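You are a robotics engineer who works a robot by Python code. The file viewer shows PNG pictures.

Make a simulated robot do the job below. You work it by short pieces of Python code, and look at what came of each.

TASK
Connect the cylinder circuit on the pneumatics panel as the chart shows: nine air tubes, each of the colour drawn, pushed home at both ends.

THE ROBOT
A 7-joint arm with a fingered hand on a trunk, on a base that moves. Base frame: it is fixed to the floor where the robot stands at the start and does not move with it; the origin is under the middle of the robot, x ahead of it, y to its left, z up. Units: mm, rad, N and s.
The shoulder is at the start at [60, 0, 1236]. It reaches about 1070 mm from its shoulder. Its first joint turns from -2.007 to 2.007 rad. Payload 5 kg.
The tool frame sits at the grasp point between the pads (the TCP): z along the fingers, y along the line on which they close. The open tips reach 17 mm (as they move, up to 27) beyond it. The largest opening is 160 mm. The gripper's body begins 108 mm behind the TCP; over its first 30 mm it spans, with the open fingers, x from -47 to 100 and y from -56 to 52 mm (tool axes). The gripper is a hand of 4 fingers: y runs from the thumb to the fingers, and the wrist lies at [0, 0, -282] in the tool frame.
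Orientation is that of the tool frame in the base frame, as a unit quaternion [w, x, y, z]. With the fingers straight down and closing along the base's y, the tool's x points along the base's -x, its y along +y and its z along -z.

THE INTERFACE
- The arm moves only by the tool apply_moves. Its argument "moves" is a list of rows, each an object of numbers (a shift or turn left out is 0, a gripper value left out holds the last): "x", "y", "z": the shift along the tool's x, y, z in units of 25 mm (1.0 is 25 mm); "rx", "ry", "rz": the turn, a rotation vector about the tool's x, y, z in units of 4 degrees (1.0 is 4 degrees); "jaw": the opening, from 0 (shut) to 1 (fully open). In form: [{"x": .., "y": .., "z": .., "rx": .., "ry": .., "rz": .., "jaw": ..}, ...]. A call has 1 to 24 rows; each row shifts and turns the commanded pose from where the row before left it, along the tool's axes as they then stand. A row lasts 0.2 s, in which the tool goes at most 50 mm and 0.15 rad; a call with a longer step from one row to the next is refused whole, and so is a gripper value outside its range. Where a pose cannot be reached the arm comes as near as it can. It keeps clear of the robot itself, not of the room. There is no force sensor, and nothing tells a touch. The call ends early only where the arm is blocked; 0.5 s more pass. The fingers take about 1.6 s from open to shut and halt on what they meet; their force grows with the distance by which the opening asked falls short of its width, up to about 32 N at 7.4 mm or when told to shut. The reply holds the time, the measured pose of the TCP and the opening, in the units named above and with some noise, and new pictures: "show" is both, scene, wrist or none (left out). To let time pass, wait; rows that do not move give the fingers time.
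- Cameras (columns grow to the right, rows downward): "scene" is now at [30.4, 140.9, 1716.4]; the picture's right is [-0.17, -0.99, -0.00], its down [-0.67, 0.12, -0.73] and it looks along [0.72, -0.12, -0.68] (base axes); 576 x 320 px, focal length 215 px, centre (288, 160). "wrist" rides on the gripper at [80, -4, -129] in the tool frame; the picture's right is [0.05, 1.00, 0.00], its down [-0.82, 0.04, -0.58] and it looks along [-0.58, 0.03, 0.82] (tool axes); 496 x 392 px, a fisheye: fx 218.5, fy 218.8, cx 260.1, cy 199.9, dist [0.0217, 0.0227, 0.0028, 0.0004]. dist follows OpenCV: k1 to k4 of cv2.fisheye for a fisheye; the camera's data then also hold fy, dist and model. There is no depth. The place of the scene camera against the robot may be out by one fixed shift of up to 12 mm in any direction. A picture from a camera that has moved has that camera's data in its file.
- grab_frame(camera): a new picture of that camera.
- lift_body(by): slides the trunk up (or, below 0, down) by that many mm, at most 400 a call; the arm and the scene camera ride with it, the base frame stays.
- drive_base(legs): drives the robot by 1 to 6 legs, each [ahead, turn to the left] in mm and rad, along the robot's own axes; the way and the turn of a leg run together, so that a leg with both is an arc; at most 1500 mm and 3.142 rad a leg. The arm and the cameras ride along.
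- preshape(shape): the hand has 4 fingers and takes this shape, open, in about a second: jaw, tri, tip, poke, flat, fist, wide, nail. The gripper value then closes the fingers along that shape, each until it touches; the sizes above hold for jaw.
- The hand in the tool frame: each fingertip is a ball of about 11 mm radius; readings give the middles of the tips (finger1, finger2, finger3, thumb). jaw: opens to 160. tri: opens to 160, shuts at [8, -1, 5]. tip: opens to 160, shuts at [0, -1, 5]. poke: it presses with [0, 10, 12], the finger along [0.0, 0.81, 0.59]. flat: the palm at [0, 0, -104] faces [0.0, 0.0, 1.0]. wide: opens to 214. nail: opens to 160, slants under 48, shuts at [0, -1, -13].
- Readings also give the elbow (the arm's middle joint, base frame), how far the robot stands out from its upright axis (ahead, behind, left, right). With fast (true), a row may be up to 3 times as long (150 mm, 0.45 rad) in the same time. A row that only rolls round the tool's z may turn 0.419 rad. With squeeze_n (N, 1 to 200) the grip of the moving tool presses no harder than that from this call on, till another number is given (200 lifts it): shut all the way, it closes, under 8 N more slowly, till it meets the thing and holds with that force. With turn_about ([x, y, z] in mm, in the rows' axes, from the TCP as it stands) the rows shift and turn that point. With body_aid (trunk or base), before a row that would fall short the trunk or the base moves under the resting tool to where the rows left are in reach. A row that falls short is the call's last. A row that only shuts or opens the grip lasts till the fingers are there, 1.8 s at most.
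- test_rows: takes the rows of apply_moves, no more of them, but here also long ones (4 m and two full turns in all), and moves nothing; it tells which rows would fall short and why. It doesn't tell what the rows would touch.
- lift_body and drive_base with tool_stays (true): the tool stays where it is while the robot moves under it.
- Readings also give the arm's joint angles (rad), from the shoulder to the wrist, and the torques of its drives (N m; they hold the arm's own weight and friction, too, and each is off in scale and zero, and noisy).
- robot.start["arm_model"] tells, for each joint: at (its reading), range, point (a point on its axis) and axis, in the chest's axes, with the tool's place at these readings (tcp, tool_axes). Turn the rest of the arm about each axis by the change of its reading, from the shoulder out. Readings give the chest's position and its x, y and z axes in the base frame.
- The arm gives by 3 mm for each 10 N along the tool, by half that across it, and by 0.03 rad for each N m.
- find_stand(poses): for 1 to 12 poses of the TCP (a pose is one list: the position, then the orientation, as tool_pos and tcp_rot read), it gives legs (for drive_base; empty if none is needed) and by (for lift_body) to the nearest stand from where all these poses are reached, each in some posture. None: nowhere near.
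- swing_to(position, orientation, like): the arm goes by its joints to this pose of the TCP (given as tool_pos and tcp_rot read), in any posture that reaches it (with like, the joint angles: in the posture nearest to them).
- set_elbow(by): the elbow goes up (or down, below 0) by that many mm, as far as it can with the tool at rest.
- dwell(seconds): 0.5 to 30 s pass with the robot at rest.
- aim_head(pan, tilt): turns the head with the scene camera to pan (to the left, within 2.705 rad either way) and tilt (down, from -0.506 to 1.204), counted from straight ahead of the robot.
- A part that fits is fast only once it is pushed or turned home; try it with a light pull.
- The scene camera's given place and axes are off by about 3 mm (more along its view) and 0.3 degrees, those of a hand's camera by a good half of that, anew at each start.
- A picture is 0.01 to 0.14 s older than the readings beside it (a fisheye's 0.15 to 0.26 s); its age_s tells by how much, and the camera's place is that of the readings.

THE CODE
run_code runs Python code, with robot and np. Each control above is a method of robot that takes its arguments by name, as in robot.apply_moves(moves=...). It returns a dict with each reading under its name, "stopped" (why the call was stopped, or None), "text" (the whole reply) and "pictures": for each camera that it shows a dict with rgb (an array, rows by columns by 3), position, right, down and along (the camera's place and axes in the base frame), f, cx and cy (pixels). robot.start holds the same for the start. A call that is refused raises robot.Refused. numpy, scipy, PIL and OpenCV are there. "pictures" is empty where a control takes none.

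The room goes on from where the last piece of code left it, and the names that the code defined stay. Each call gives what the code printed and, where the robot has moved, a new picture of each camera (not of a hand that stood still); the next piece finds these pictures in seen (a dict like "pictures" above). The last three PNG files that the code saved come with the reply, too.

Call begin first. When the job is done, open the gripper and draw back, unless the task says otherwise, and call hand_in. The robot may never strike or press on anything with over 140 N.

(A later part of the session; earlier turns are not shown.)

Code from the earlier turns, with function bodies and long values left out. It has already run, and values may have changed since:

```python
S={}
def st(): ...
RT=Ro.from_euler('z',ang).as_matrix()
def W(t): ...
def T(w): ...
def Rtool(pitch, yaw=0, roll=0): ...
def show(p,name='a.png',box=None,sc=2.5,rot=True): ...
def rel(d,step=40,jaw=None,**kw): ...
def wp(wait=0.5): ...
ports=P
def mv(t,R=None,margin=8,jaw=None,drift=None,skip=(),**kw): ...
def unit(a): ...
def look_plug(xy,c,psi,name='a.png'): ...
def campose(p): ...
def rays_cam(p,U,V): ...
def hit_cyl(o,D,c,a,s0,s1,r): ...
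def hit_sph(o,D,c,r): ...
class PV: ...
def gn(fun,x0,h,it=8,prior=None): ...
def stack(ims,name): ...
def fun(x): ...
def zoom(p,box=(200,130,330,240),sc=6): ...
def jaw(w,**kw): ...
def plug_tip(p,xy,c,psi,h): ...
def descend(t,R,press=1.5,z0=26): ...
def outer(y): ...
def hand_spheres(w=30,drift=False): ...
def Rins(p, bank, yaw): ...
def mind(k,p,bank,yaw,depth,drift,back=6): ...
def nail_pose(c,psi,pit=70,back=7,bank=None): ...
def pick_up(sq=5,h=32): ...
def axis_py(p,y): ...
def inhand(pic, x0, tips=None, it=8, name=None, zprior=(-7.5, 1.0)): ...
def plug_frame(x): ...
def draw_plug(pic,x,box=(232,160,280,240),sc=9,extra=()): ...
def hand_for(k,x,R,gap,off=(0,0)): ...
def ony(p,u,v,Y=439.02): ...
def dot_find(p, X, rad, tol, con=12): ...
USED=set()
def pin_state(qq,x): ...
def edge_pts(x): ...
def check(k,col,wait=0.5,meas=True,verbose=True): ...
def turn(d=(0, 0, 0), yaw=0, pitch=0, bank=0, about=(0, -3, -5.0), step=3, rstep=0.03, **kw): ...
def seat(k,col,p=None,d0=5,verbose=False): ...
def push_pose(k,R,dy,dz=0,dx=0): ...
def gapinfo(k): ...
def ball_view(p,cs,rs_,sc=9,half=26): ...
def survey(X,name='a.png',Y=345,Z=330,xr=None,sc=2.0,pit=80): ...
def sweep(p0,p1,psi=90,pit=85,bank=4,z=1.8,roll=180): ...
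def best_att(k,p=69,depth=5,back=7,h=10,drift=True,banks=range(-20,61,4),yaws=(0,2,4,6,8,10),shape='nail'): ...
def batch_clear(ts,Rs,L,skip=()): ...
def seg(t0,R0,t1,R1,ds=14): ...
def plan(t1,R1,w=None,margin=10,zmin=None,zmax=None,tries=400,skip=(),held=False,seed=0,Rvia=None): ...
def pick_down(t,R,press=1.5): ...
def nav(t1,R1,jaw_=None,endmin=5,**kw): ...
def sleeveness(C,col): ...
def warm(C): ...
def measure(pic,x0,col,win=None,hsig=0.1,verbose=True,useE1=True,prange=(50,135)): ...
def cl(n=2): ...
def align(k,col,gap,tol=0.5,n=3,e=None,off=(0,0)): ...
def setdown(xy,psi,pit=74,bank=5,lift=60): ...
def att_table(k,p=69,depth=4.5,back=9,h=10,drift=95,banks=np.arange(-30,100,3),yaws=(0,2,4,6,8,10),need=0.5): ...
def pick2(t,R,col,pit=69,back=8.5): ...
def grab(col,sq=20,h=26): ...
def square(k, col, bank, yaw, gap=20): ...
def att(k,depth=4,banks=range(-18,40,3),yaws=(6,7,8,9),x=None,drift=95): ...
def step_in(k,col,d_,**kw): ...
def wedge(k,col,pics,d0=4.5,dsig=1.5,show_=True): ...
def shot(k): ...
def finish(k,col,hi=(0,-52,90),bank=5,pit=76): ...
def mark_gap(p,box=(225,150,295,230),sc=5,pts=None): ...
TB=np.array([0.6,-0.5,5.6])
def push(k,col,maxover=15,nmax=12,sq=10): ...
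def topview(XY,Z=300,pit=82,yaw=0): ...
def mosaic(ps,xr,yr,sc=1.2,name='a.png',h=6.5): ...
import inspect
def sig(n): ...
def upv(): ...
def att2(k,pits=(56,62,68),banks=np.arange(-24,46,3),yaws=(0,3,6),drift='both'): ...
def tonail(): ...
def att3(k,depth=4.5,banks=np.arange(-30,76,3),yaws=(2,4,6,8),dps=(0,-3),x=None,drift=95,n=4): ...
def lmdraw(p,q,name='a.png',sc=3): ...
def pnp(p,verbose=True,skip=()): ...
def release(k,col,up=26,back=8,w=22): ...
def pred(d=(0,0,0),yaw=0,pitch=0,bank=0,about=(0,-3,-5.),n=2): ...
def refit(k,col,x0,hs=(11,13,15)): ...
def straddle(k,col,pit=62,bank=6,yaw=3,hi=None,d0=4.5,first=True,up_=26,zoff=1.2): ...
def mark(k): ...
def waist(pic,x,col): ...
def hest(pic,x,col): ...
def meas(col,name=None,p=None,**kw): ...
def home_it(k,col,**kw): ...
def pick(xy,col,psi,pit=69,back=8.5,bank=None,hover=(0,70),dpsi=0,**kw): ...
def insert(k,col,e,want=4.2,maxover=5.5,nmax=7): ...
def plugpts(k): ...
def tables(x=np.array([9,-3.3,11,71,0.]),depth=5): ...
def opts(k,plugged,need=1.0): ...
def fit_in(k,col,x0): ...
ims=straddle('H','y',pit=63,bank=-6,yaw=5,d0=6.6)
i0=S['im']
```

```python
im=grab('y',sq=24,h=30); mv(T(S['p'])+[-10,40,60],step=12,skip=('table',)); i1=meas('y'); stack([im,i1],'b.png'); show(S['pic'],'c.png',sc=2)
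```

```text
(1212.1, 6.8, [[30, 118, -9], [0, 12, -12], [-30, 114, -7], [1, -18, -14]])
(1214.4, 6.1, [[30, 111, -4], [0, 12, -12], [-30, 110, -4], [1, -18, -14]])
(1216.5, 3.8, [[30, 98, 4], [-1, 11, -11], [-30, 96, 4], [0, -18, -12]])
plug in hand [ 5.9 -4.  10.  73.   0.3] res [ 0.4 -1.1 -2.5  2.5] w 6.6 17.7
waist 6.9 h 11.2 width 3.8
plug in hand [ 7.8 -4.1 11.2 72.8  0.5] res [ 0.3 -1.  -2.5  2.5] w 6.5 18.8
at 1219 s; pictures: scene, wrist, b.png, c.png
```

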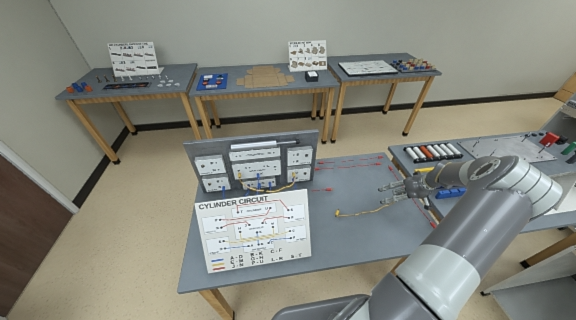

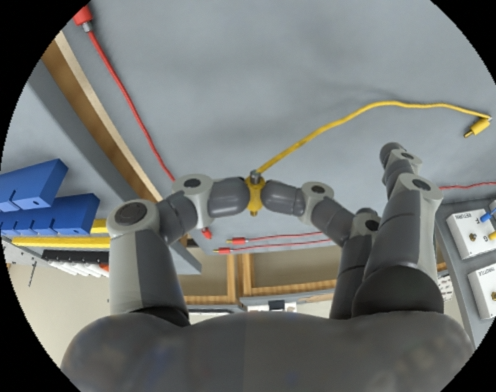

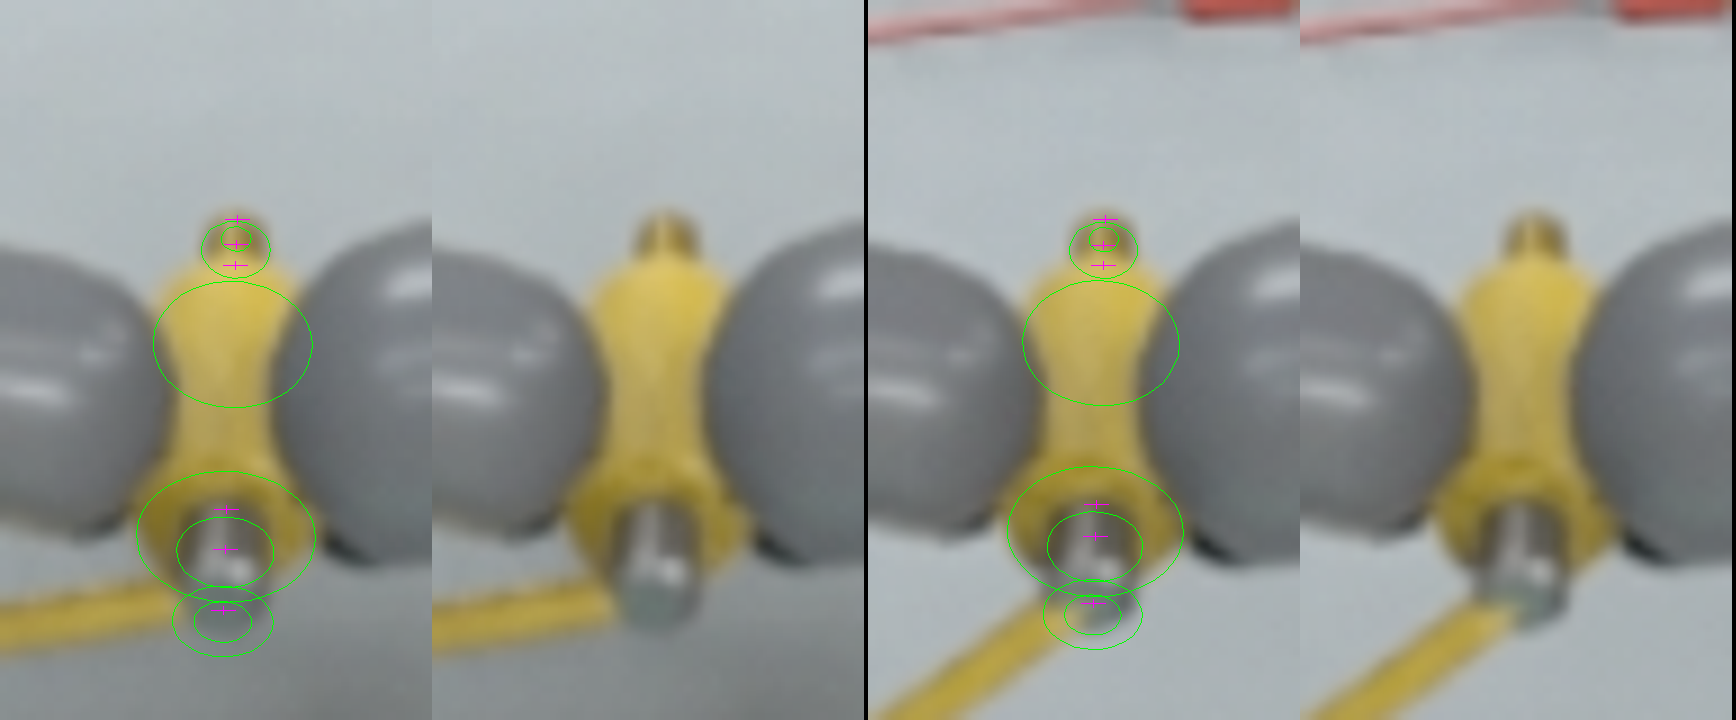

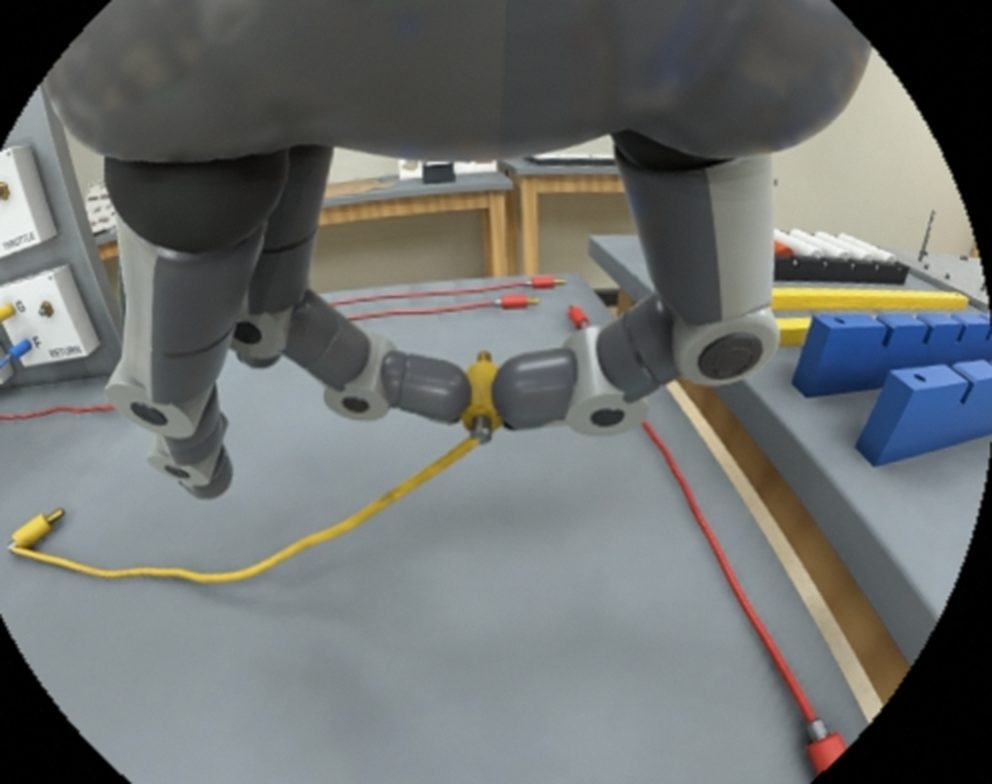

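```python
nav([1010,235,70],Rtool(72,-90,180),step=15,rstep=0.08,held=True,skip=('table',))
mv([1075,240,60],step=12)
i1=meas('y'); show(S['pic'],'c.png',sc=2); stack([i1],'b.png')
```

```text
waist 6.9 h 11.7 width 2.0
plug in hand [ 8.6 -3.8 11.7 83.1 -0. ] res [-0.   0.2 -0.7  0.5] w 0 20.1
at 1225 s; pictures: scene, wrist, c.png, b.png
```

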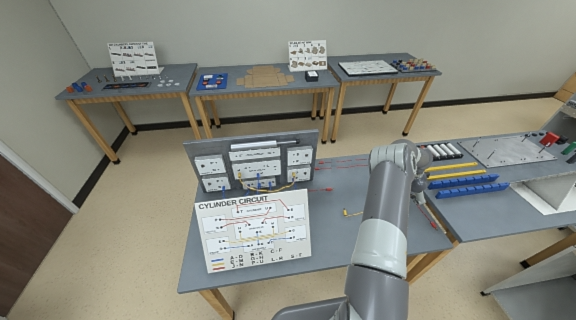

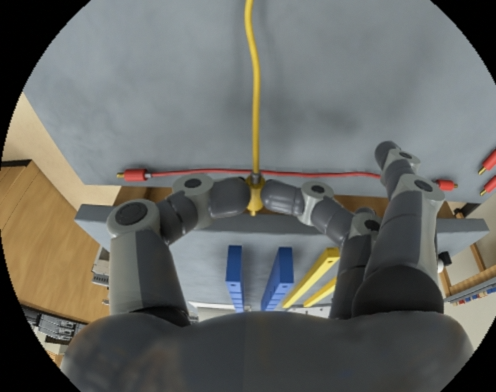

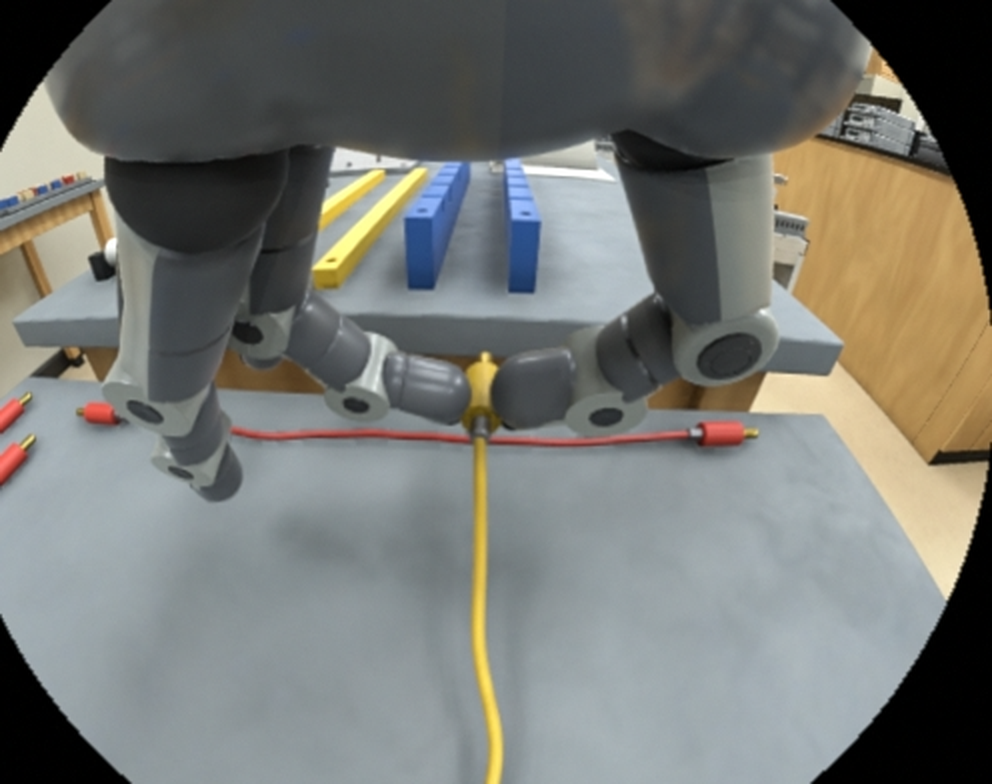

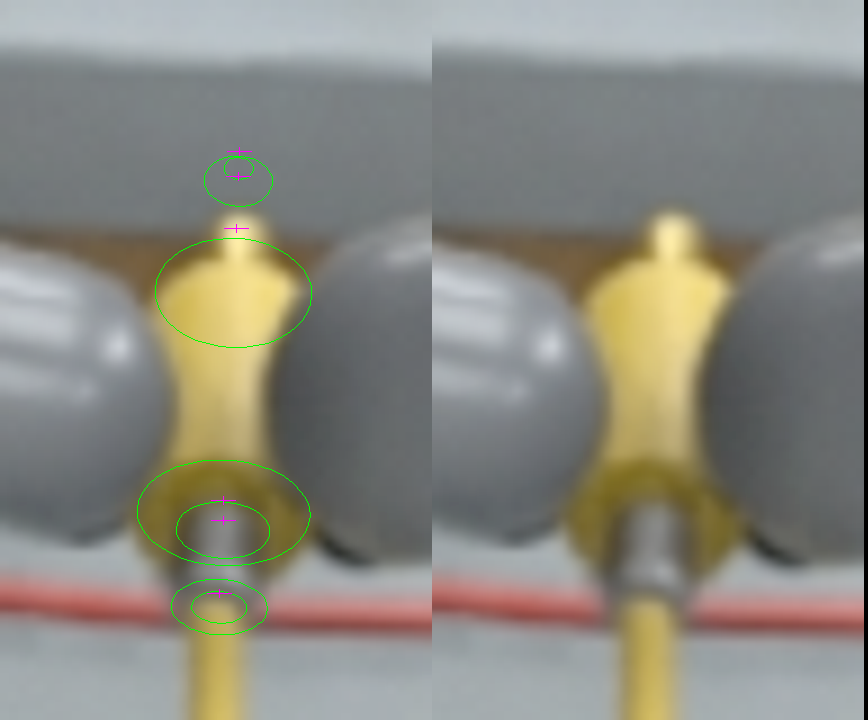

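```python
S['x']=np.array([7.8,-4,11.5,73,0]); S['h']=11.5
nav([1000,300,200],Rtool(70,-60,180),step=15,rstep=0.08,held=True)
nav([800,360,270],Rtool(65,-15,180),step=15,rstep=0.08,held=True)
p=wp(); show(p,'c.png',sc=2)
nav([640,365,250],Rins(70,15,0),step=15,rstep=0.08,held=True)
nav([480,370,190],Rins(73,45,5),step=15,rstep=0.08,held=True)
i0=meas('y',prange=(60,90)); att3('M',banks=np.arange(30,60,2),yaws=(7,8,9,10),dps=(0,)); show(S['pic'],'a.png',sc=2); stack([i0],'b.png'); st()
```

```text
waist 6.3 h 11.6 width 2.4
plug in hand [ 7.5 -3.5 11.6 73.5 -0.6] res [ 0.2 -0.4 -0.5  0.5] w 7.0 18.9
M dp 0 yaw 7 [(46, 1.9), (48, 1.1), (50, 0.3), (44, 0.2)] [(1.9, 'f3', 'main'), (2.1, 'f3', 'cyl')]
M dp 0 yaw 8 [(46, 2.9), (48, 2.6), (50, 1.8), (44, 1.3)] [(2.9, 'f3', 'main'), (3.5, 'f3', 'cyl')]
M dp 0 yaw 9 [(46, 4.0), (48, 2.9), (44, 2.6), (42, 1.3)] [(4.0, 'f3', 'main'), (5.0, 'f3', 'cyl')]
M dp 0 yaw 10 [(46, 4.3), (44, 3.9), (42, 2.8), (40, 2.1)] [(4.3, 'th', 'plugG'), (5.2, 'f3', 'main')]
time 1238.4 | tool_pos [1110.3, 104.2, 989.1] | tcp_rot [0.209, 0.709, -0.572, -0.355] | width 2.4 | joint angles [0.656, 0.948, 0.546, 1.606, 0.442, 0.831, -2.599] | elbow [1421.2, -205.8, 1434.3] | robot x, y, heading [1322.7, -581.2, 1.812] | stands out [752.0, 302.0, 345.0, 345.0] | trunk travel left (down, up) [-845.0, 145.0] |
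at 1239 s; pictures: scene, wrist, c.png, a.png, b.png
```

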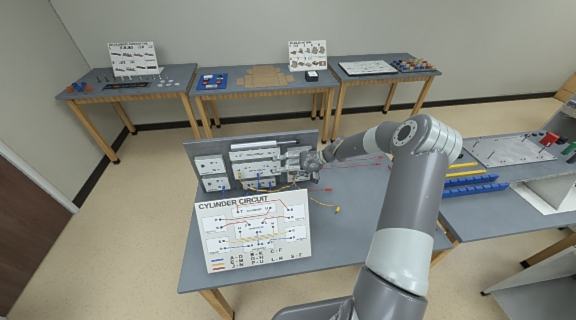

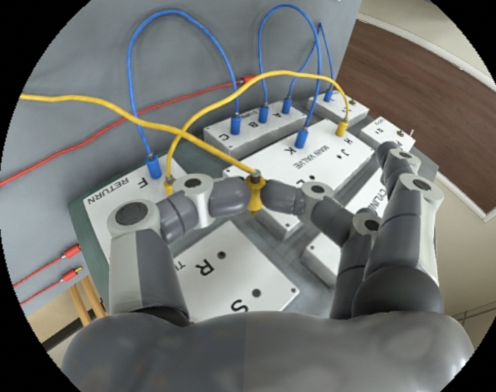

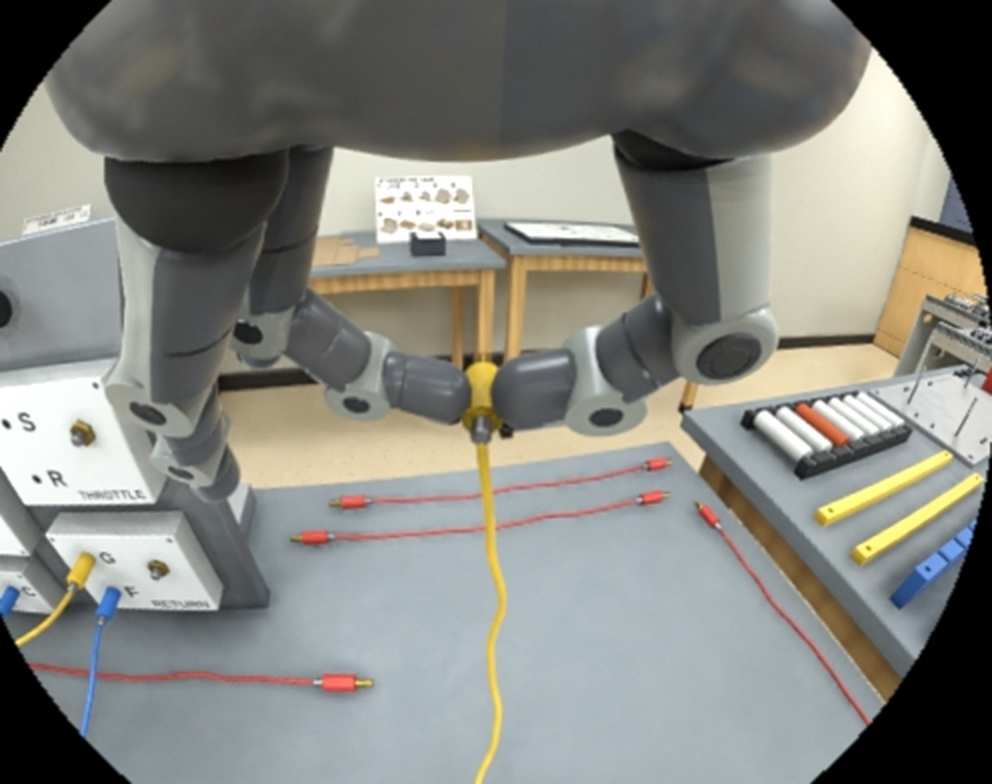

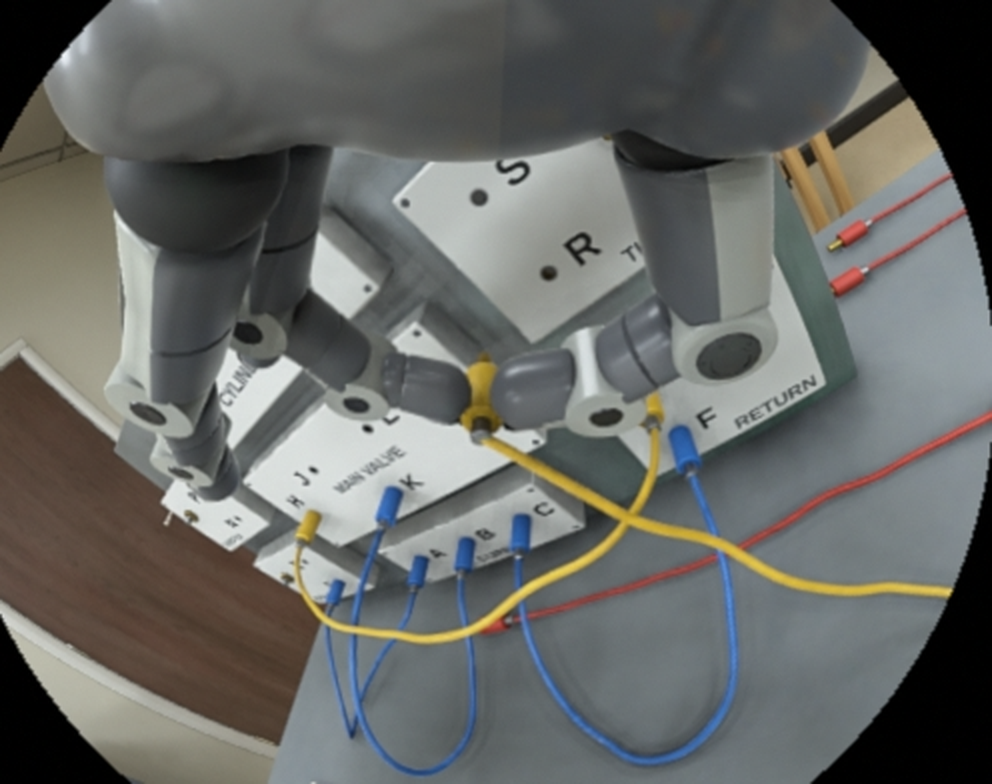

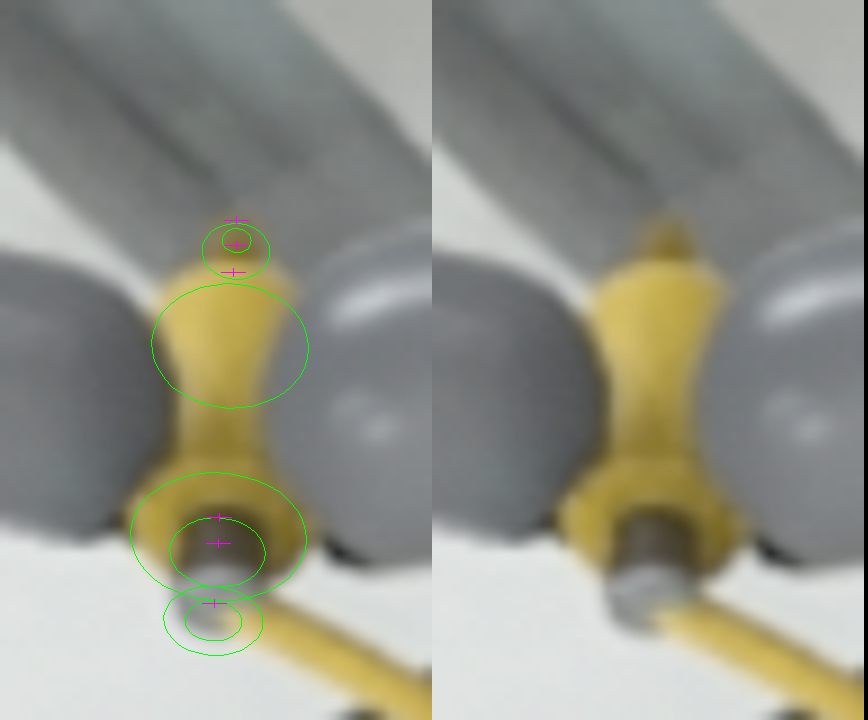

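```python
S['h']=12.3; S['x'][0]+=0.8
e,ax=square('M','y',46,8,gap=26); print(cl(3))
e,ax=align('M','y',15); i0=S['im'][120:680,80:370]; _=pnp(S['pic'])
stack([S['im']],'c.png')
```

```text
tip-port [ -0.35 -24.23  -1.79] axis yaw,up [7.7 5.9] (2.4, [[30, 95, 5], [0, 11, -12], [-30, 94, 4], [0, -16, -13]]) [-4.64, -28.83, 8.44, -7.22, 1.37, 0.7, -0.16]
[(20.3, 'th', 'ferG'), (24.2, 'th', 'plugG'), (30.4, 'f3', 'main')]
  tip-port [ -0.41 -24.24  -1.81] axis yaw,up [7.7 5.7] (2.4, [[30, 95, 5], [0, 11, -12], [-30, 94, 4], [0, -16, -13]]) [-3.65, -28.8, 8.08, -7.69, 1.18, 0.67, -0.23]
  tip-port [  0.56 -15.53   0.33] axis yaw,up [7.  5.3] (2.4, [[30, 95, 5], [0, 11, -12], [-30, 94, 4], [0, -16, -13]]) [-4.11, -28.95, 8.97, -7.46, 1.41, 0.55, -0.03]
  tip-port [ -0.4  -14.07  -0.12] axis yaw,up [7.  5.3] (2.4, [[30, 95, 5], [0, 11, -12], [-30, 94, 4], [0, -16, -13]]) [-4.75, -28.86, 7.69, -7.23, 1.32, 0.54, -0.06]
x [ 9.  -3.9 12.3 71.9 -0. ] [(14.3, 'th', 'ferG'), (17.0, 'th', 'plugG')]
pnp [ 2.2  0.4 -1. ] {'J': 0.1, 'M': 0.1, 'air11': 0.2, 'main11': 0.5}
at 1246 s; pictures: scene, wrist, c.png
```

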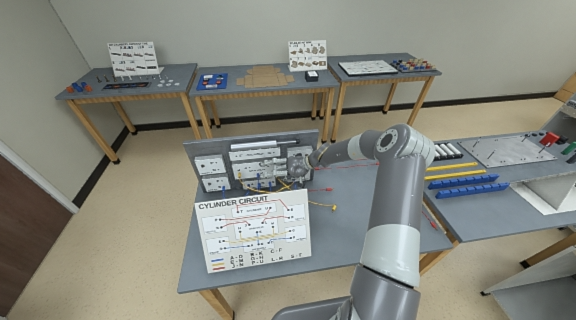

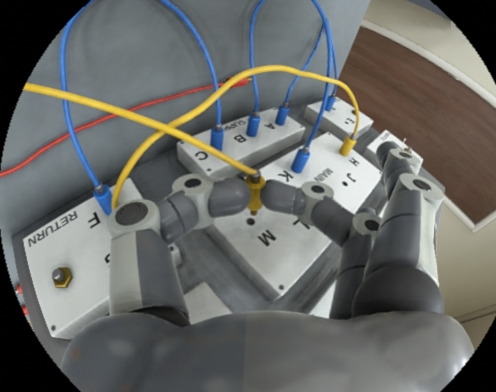

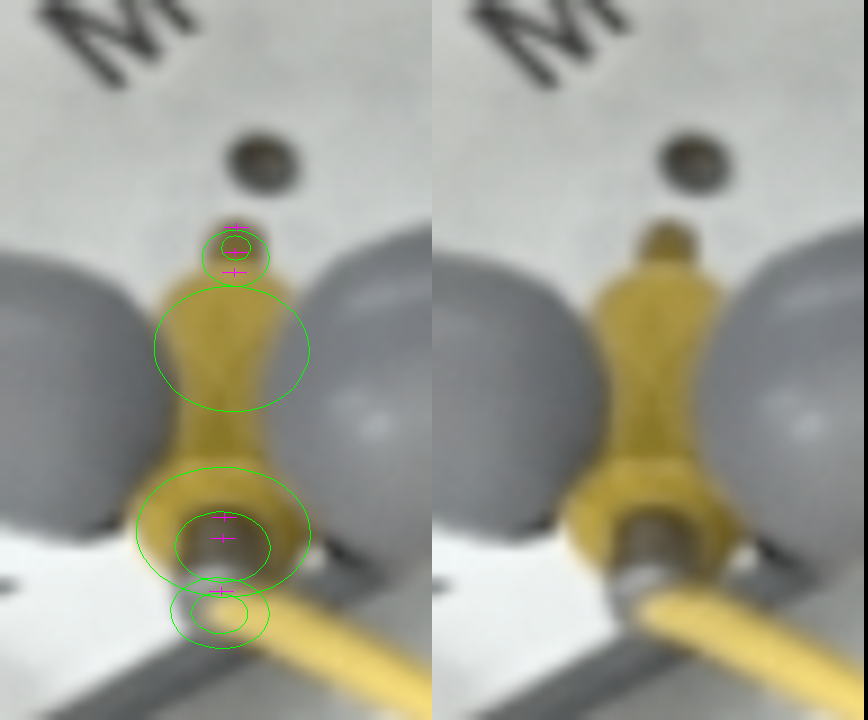

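```python
ims=insert('M','y',e,want=5.5,nmax=4); stack([i0]+ims,'c.png')
```

```text
[ 0.6 -5.9 -0.2]
[ 0.2 -0.7  0.9]
[0.1 0.7 0.2] ov1.0 j6 -0.1 w2.0 | d 2.7 tilt 2.5 x[10.4 -3.8 14.1 74.5  0.2] (8.0, 'f3', 'main') yw0
[0.2 1.4 0.3] ov2.8 j6 -0.8 w1.8 | d 3.3 tilt 2.0 x[10.5 -3.8 14.1 74.2  0.4] (7.6, 'f3', 'cyl') yw0
[0.  2.6 0.3] ov4.0 j6 -1.5 w1.8 | d 4.4 tilt 2.6 x[10.3 -3.8 14.  74.4  0.8] (6.5, 'f3', 'cyl') yw0
[-0.1  3.6  0.3] ov5.1 j6 -1.8 w1.8 | d 5.2 tilt 2.4 x[10.2 -3.7 13.8 74.3  0.4] (5.4, 'f3', 'cyl') yw0
at 1255 s; pictures: scene, wrist
```

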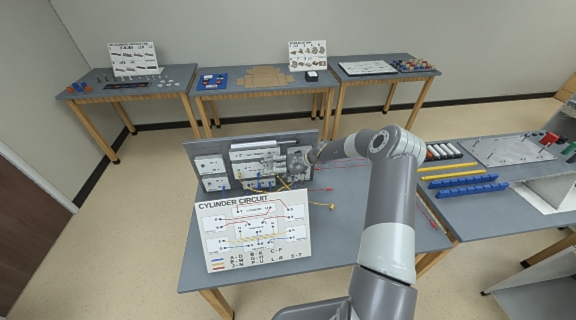

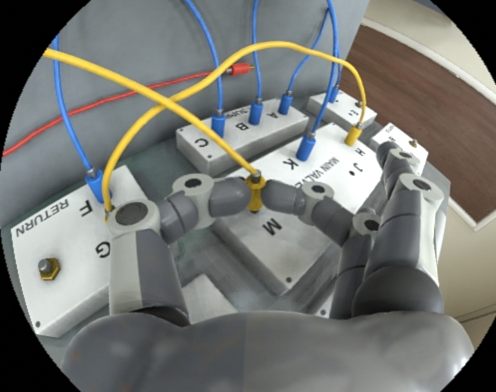

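```python
u=upv(); turn([0,0,0],yaw=-2*u[2],pitch=2*u[0],about=(-20,-3,5)); shot('M'); print(cl())
ims2=insert('M','y',None,want=6.8,nmax=2,maxover=6); stack(ims[1::2]+ims2,'c.png')
```

```text
[(1.4, 'f3', 'cyl'), (3.6, 'f3', 'main')]
[-0.2  4.8  0.4] ov5.4 j6 -2.0 w1.8 | d 6.0 tilt 1.7 x[ 9.8 -3.5 13.5 73.6 -0.7] (2.0, 'f3', 'cyl') yw0.8
[-0.5  8.7  0.7] ov2.7 j6 -0.9 w1.3 | d 6.3 tilt 3.1 x[ 5.9 -3.1 14.  75.  -1.1] (-0.8, 'f3', 'cyl') yw0
at 1258 s; pictures: scene, wrist, c.png
```

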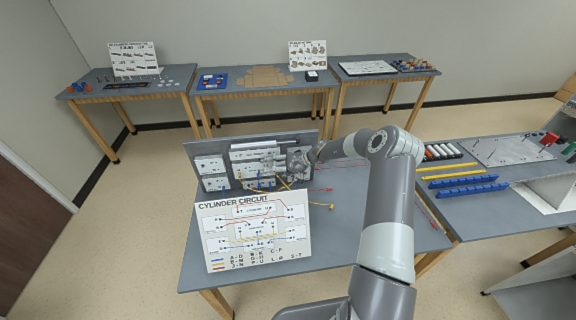

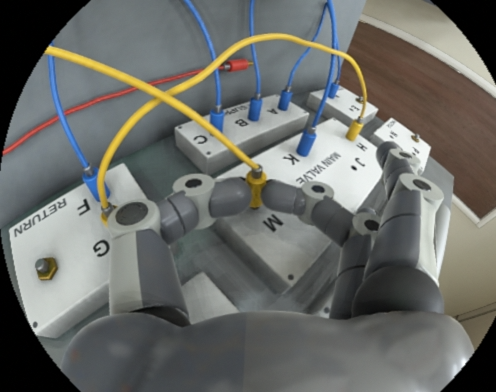

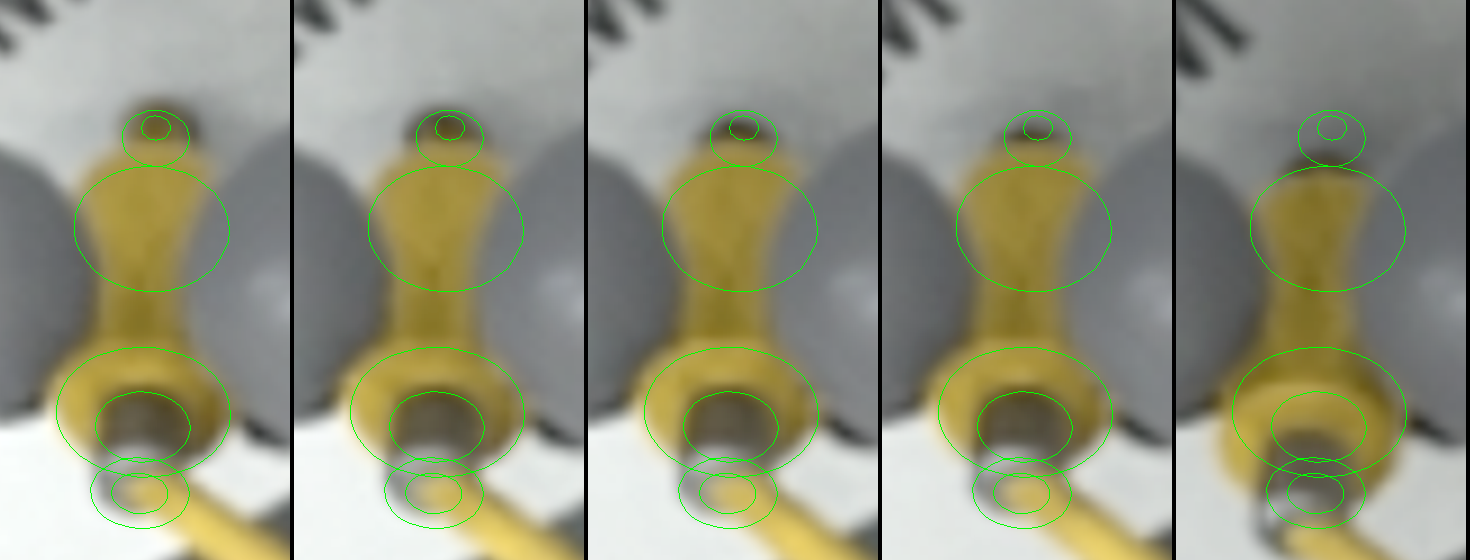

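```python
S['over']=3.2; ims=release('M','y',w=14); stack(ims,'b.png'); show(S['pic'],'a.png',sc=2); att2('M',pits=(62,))
```

```text
wedge M d,dx,dz [ 8.7 -0.9 -5.7] misfit 0.11
M pit 62 yaw 0 [(39, -2.5), (42, -2.5), (45, -2.5), (36, -3.3), (33, -5.6)]
M pit 62 yaw 3 [(39, 3.3), (42, 3.1), (45, 1.1), (36, 1.0), (33, -0.7)]
M pit 62 yaw 6 [(39, 7.5), (42, 6.7), (36, 5.7), (45, 5.2), (33, 4.4)]
at 1263 s; pictures: scene, wrist, b.png, a.png
```

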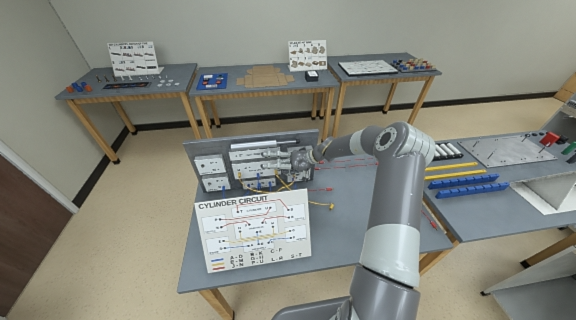

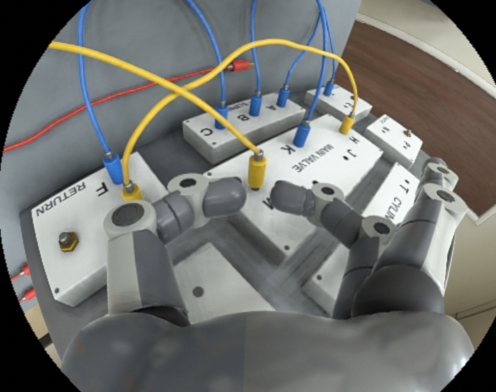

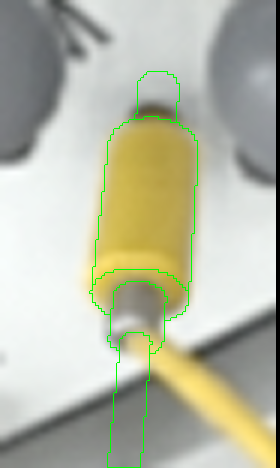

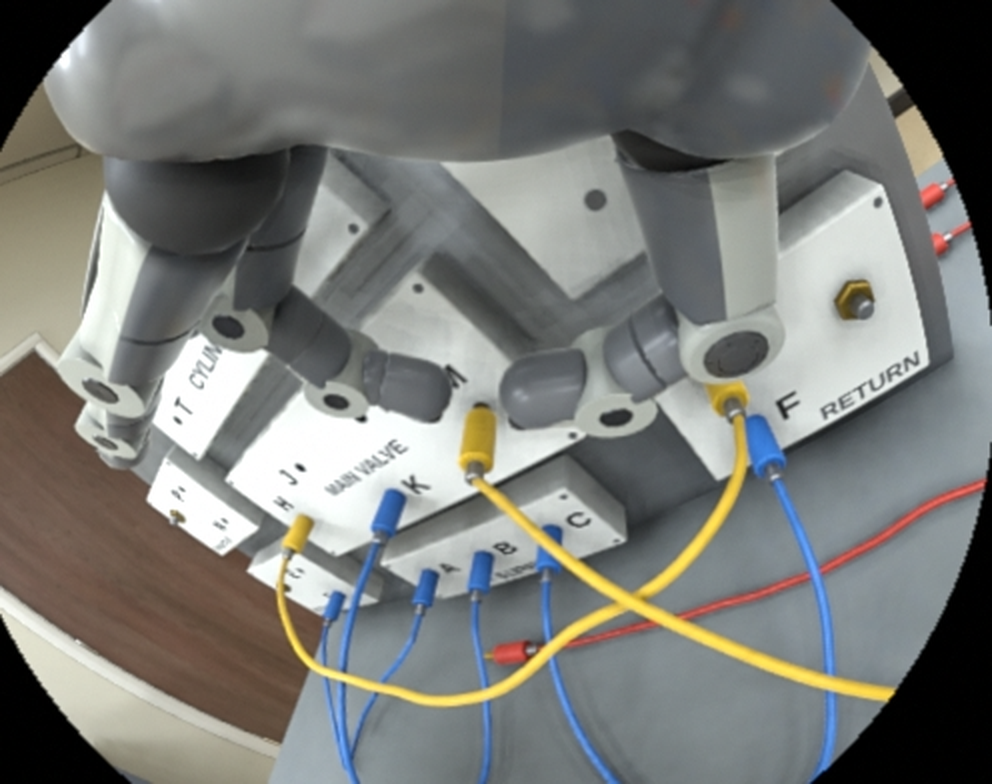

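```python
wsrc=inspect.getsource(wedge)
wsrc=wsrc.replace("V.append(v)\n","V.append(v)\n        if S.get('notube'):\n            u0=proj(qq,W(ports[k]+[0,d0-27-19,-3])); u1=proj(qq,W(ports[k]+[0,d0-27,-2])); dr=(u1-u0)/np.linalg.norm(u1-u0); yy,xx=np.mgrid[:v.I.shape[0],:v.I.shape[1]]; v.m=v.m&((np.stack([xx+v.box[0],yy+v.box[1]],-1)-u0)@dr>0)\n",1)
v=PV(S['qq'],W(ports['M']),RT[:,1],pad=9,ss=2); print([ (k,getattr(x,'shape',x)) for k,x in v.__dict__.items() if k not in('p',)])
```

```text
[('ss', 2), ('o', (3,)), ('balls', []), ('u0', ()), ('v0', ()), ('u1', ()), ('v1', ()), ('D', (142, 86, 3)), ('I', (71, 43, 3)), ('X', (142, 86)), ('Y', (142, 86)), ('m', (71, 43))]
at 1263 s; pictures: none, as the robot has not moved
```

```python
wsrc=wsrc.replace("v.box[0]","v.u0").replace("v.box[1]","v.v0"); exec(wsrc); WEDGE_SRC=wsrc
ssrc=inspect.getsource(straddle).replace("zoff=1.2)","zoff=1.2,dy=50)").replace("d-50","d-dy"); exec(ssrc); STRADDLE_SRC=ssrc
S['notube']=True
ims=straddle('M','y',pit=63,bank=10,yaw=6,d0=6.5,dy=48.5,zoff=1.0); stack(ims,'b.png'); show(S['pic'],'a.png',sc=2)
```

```text
wedge M d,dx,dz [ 7.7  1.4 -5.9] misfit 0.02
wedge M d,dx,dz [ 7.7  1.1 -5.1] misfit 0.02
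gap [  2.  -40.1  -6.2] want [  1.4 -40.8  -5.4] [(23.5, 'f3', 'main'), (24.4, 'thtip', 'main')]
at 1273 s; pictures: scene, wrist, b.png, a.png
```

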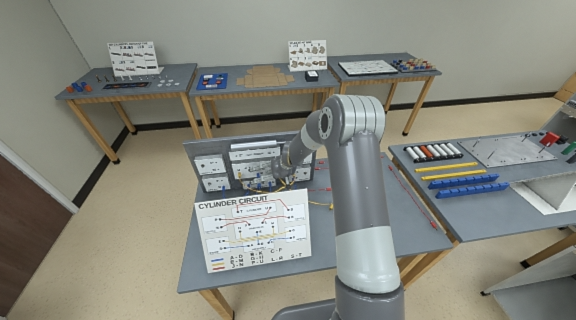

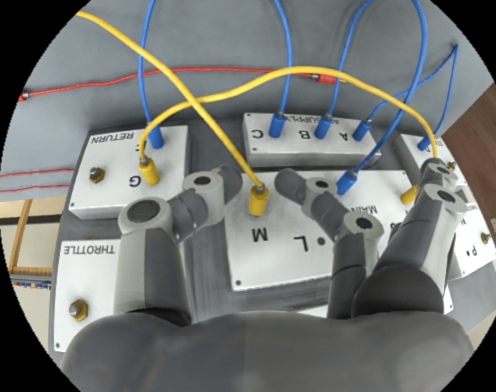

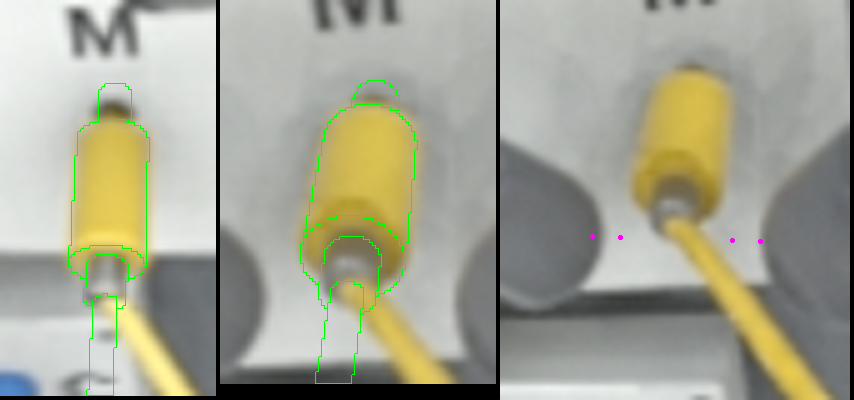

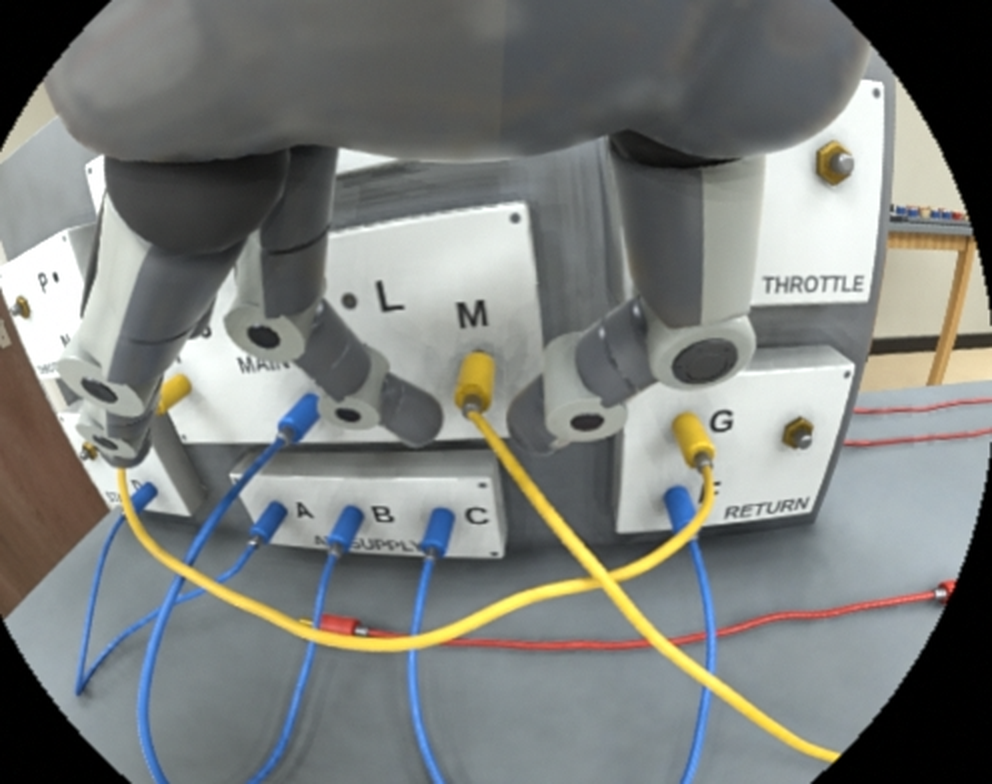

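```python
turn([-0.5,0,1.6]); shot('M'); home_it('M','y',bank=3)
```

```text
clamp w 3.5 [  1.2 -40.9  -4.8]
(0.8,-40.4,-2.8) ov4 w3.5 j-1.7 | (0.5,-40.1,-2.1) ov6 w3.5 j-2.6 | (0.1,-39.7,-1.1) ov9 w3.5 j-3.5 | (-0.4,-39.1,-0.7) ov11 w3.5 j-4.8 | (-0.4,-38.0,-1.0) ov13 w3.3 j-6.2 | (-0.4,-37.7,-0.9) ov15 w3.3 j-6.8 | (-0.4,-37.6,-1.0) ov15 w3.3 j-6.8 (8.4, 'f3', 'main')
NOT home
['A', 'B', 'C', 'D', 'F', 'G', 'H', 'K']
at 1287 s; pictures: scene, wrist, b.png
```

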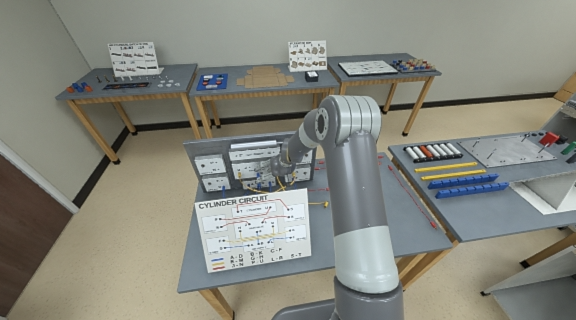

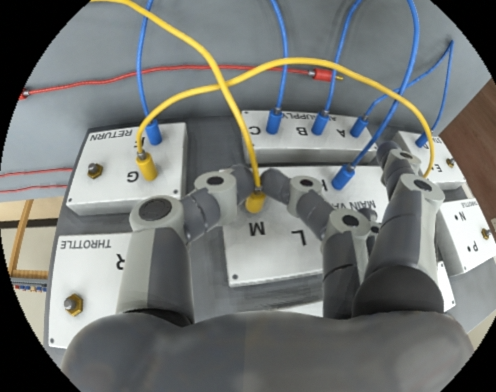

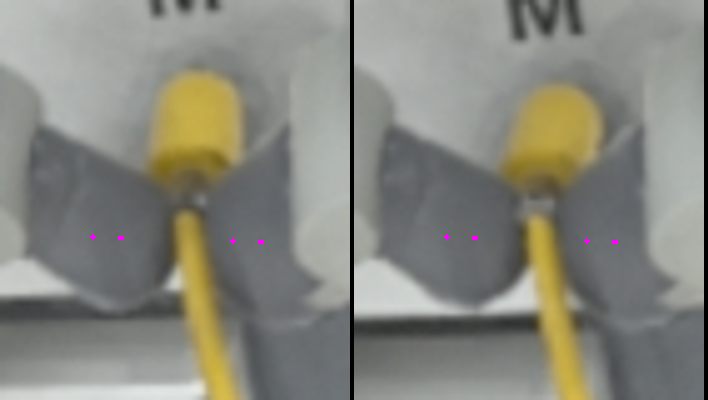

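```python
z,m=wedge('M','y',[(S['pic'],S['qq'])],d0=10,dsig=0.5); ims=list(S['wim'])
j0=S['r']['joint torques'][5]
for d_ in ([0,0,1.5],[1.2,1.5,0],[-1.2,1.5,-1.5],[0,1.5,0]):
    g0=gapinfo('M'); turn(d_,step=1,about=TB); shot('M'); g=gapinfo('M'); S['over']+=d_[1]-(g[1]-g0[1]); print(np.round(g,1),round(S['over'],1),S['r']['joint torques'][5],S['r']['width'])
    if g[1]>-34.8: break
stack(ims+[mark_gap(S['pic'])],'b.png')
```

```text
wedge M d,dx,dz [10.7  1.1  1.3] misfit 0.15
[ -0.3 -37.5  -0.7] 14.8 -7.6 3.3
[  0.  -37.1  -0.9] 15.9 -8.41 3.6
[ -0.6 -32.9  -1.6] 13.2 -6.9 3.6
at 1291 s; pictures: scene, wrist, b.png
```

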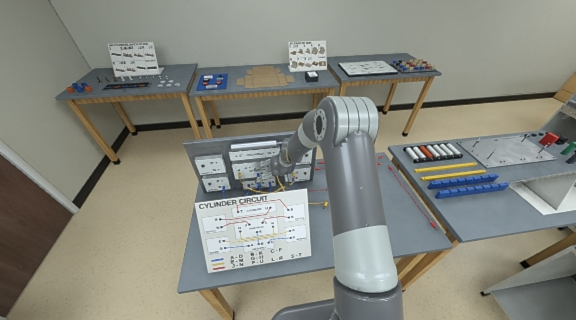

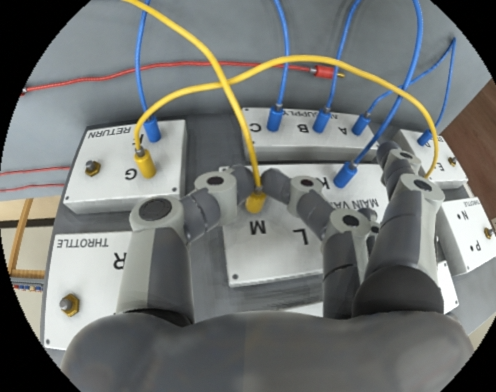

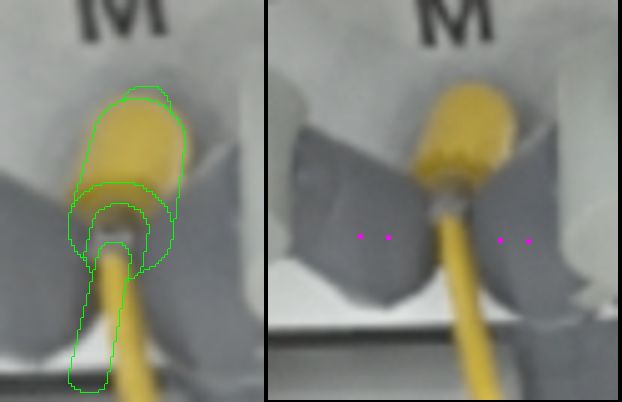

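```python
im=finish('M','y',bank=3); stack([im]+S['wim'],'b.png'); print(sorted(USED))
nav([620,330,260],Rtool(82,0,180)); tonail(); p=topview((700,280),200); mosaic([p],(500,850),(120,420),sc=3)
```

```text
wedge M d,dx,dz [13.7  1.  -0.8] misfit 0.01
seat M depth 13.3 [13.5 13.1 13.5] view 54
['A', 'B', 'C', 'D', 'F', 'G', 'H', 'K', 'M']
at 1305 s; pictures: scene, wrist, b.png, a.png
```

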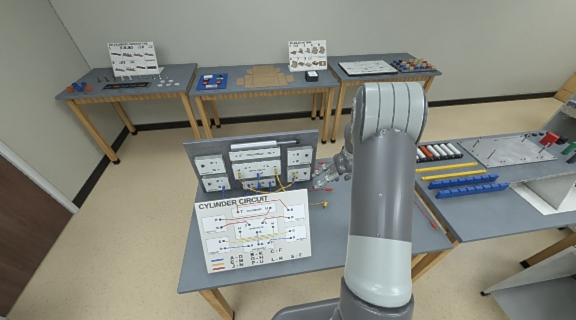

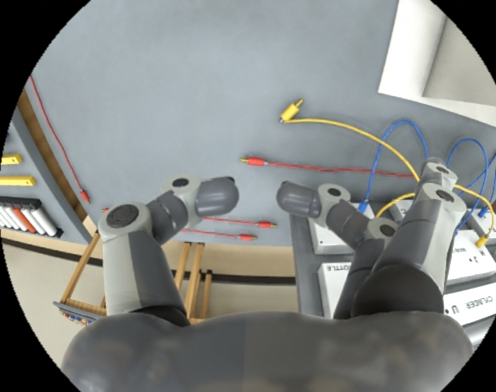

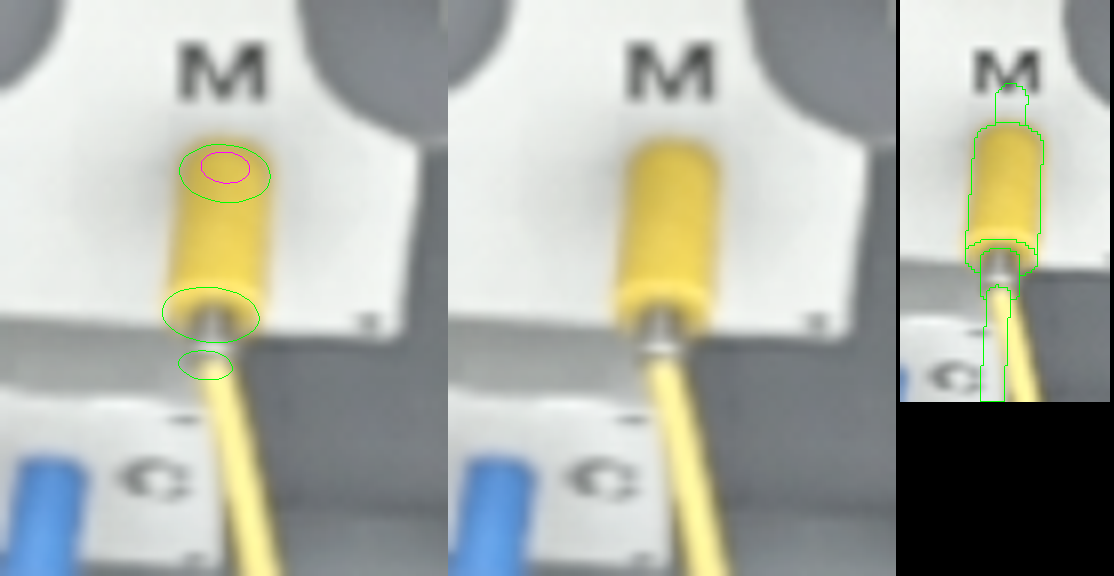

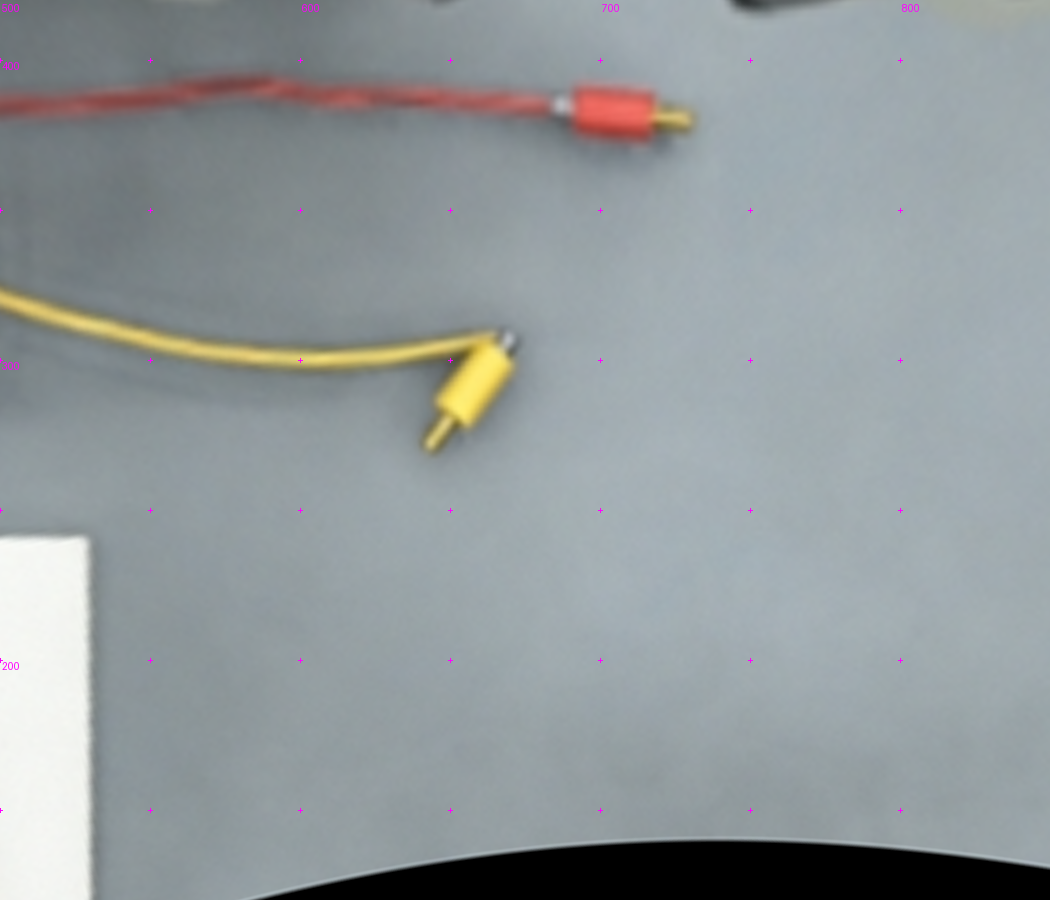

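```python
nav([740,250,170],Rtool(75,-100,180)); nav([720,240,140],Rtool(72,-200,180)); nav([680,237,100],Rtool(70,-270,180)); st()
sweep((616,236),(745,244),psi=-180,pit=70,bank=5)
rel([-40,30,50]); p=wp(); mosaic([p],(600,850),(170,400),sc=3); show(p,'b.png',sc=2)
```

```text
time 1315.8 | tool_pos [1336.3, 23.5, 899.8] | tcp_rot [0.021, 0.977, 0.122, -0.171] | width 23.8 | joint angles [-0.319, 1.372, -1.22, 1.655, 0.895, 1.871, 1.258] | elbow [1134.2, -181.4, 1298.0] | robot x, y, heading [1322.7, -581.2, 1.812] | stands out [673.0, 302.0, 345.0, 345.0] | trunk travel left (down, up) [-845.0, 145.0] |
at 1328 s; pictures: scene, wrist, a.png, b.png
```

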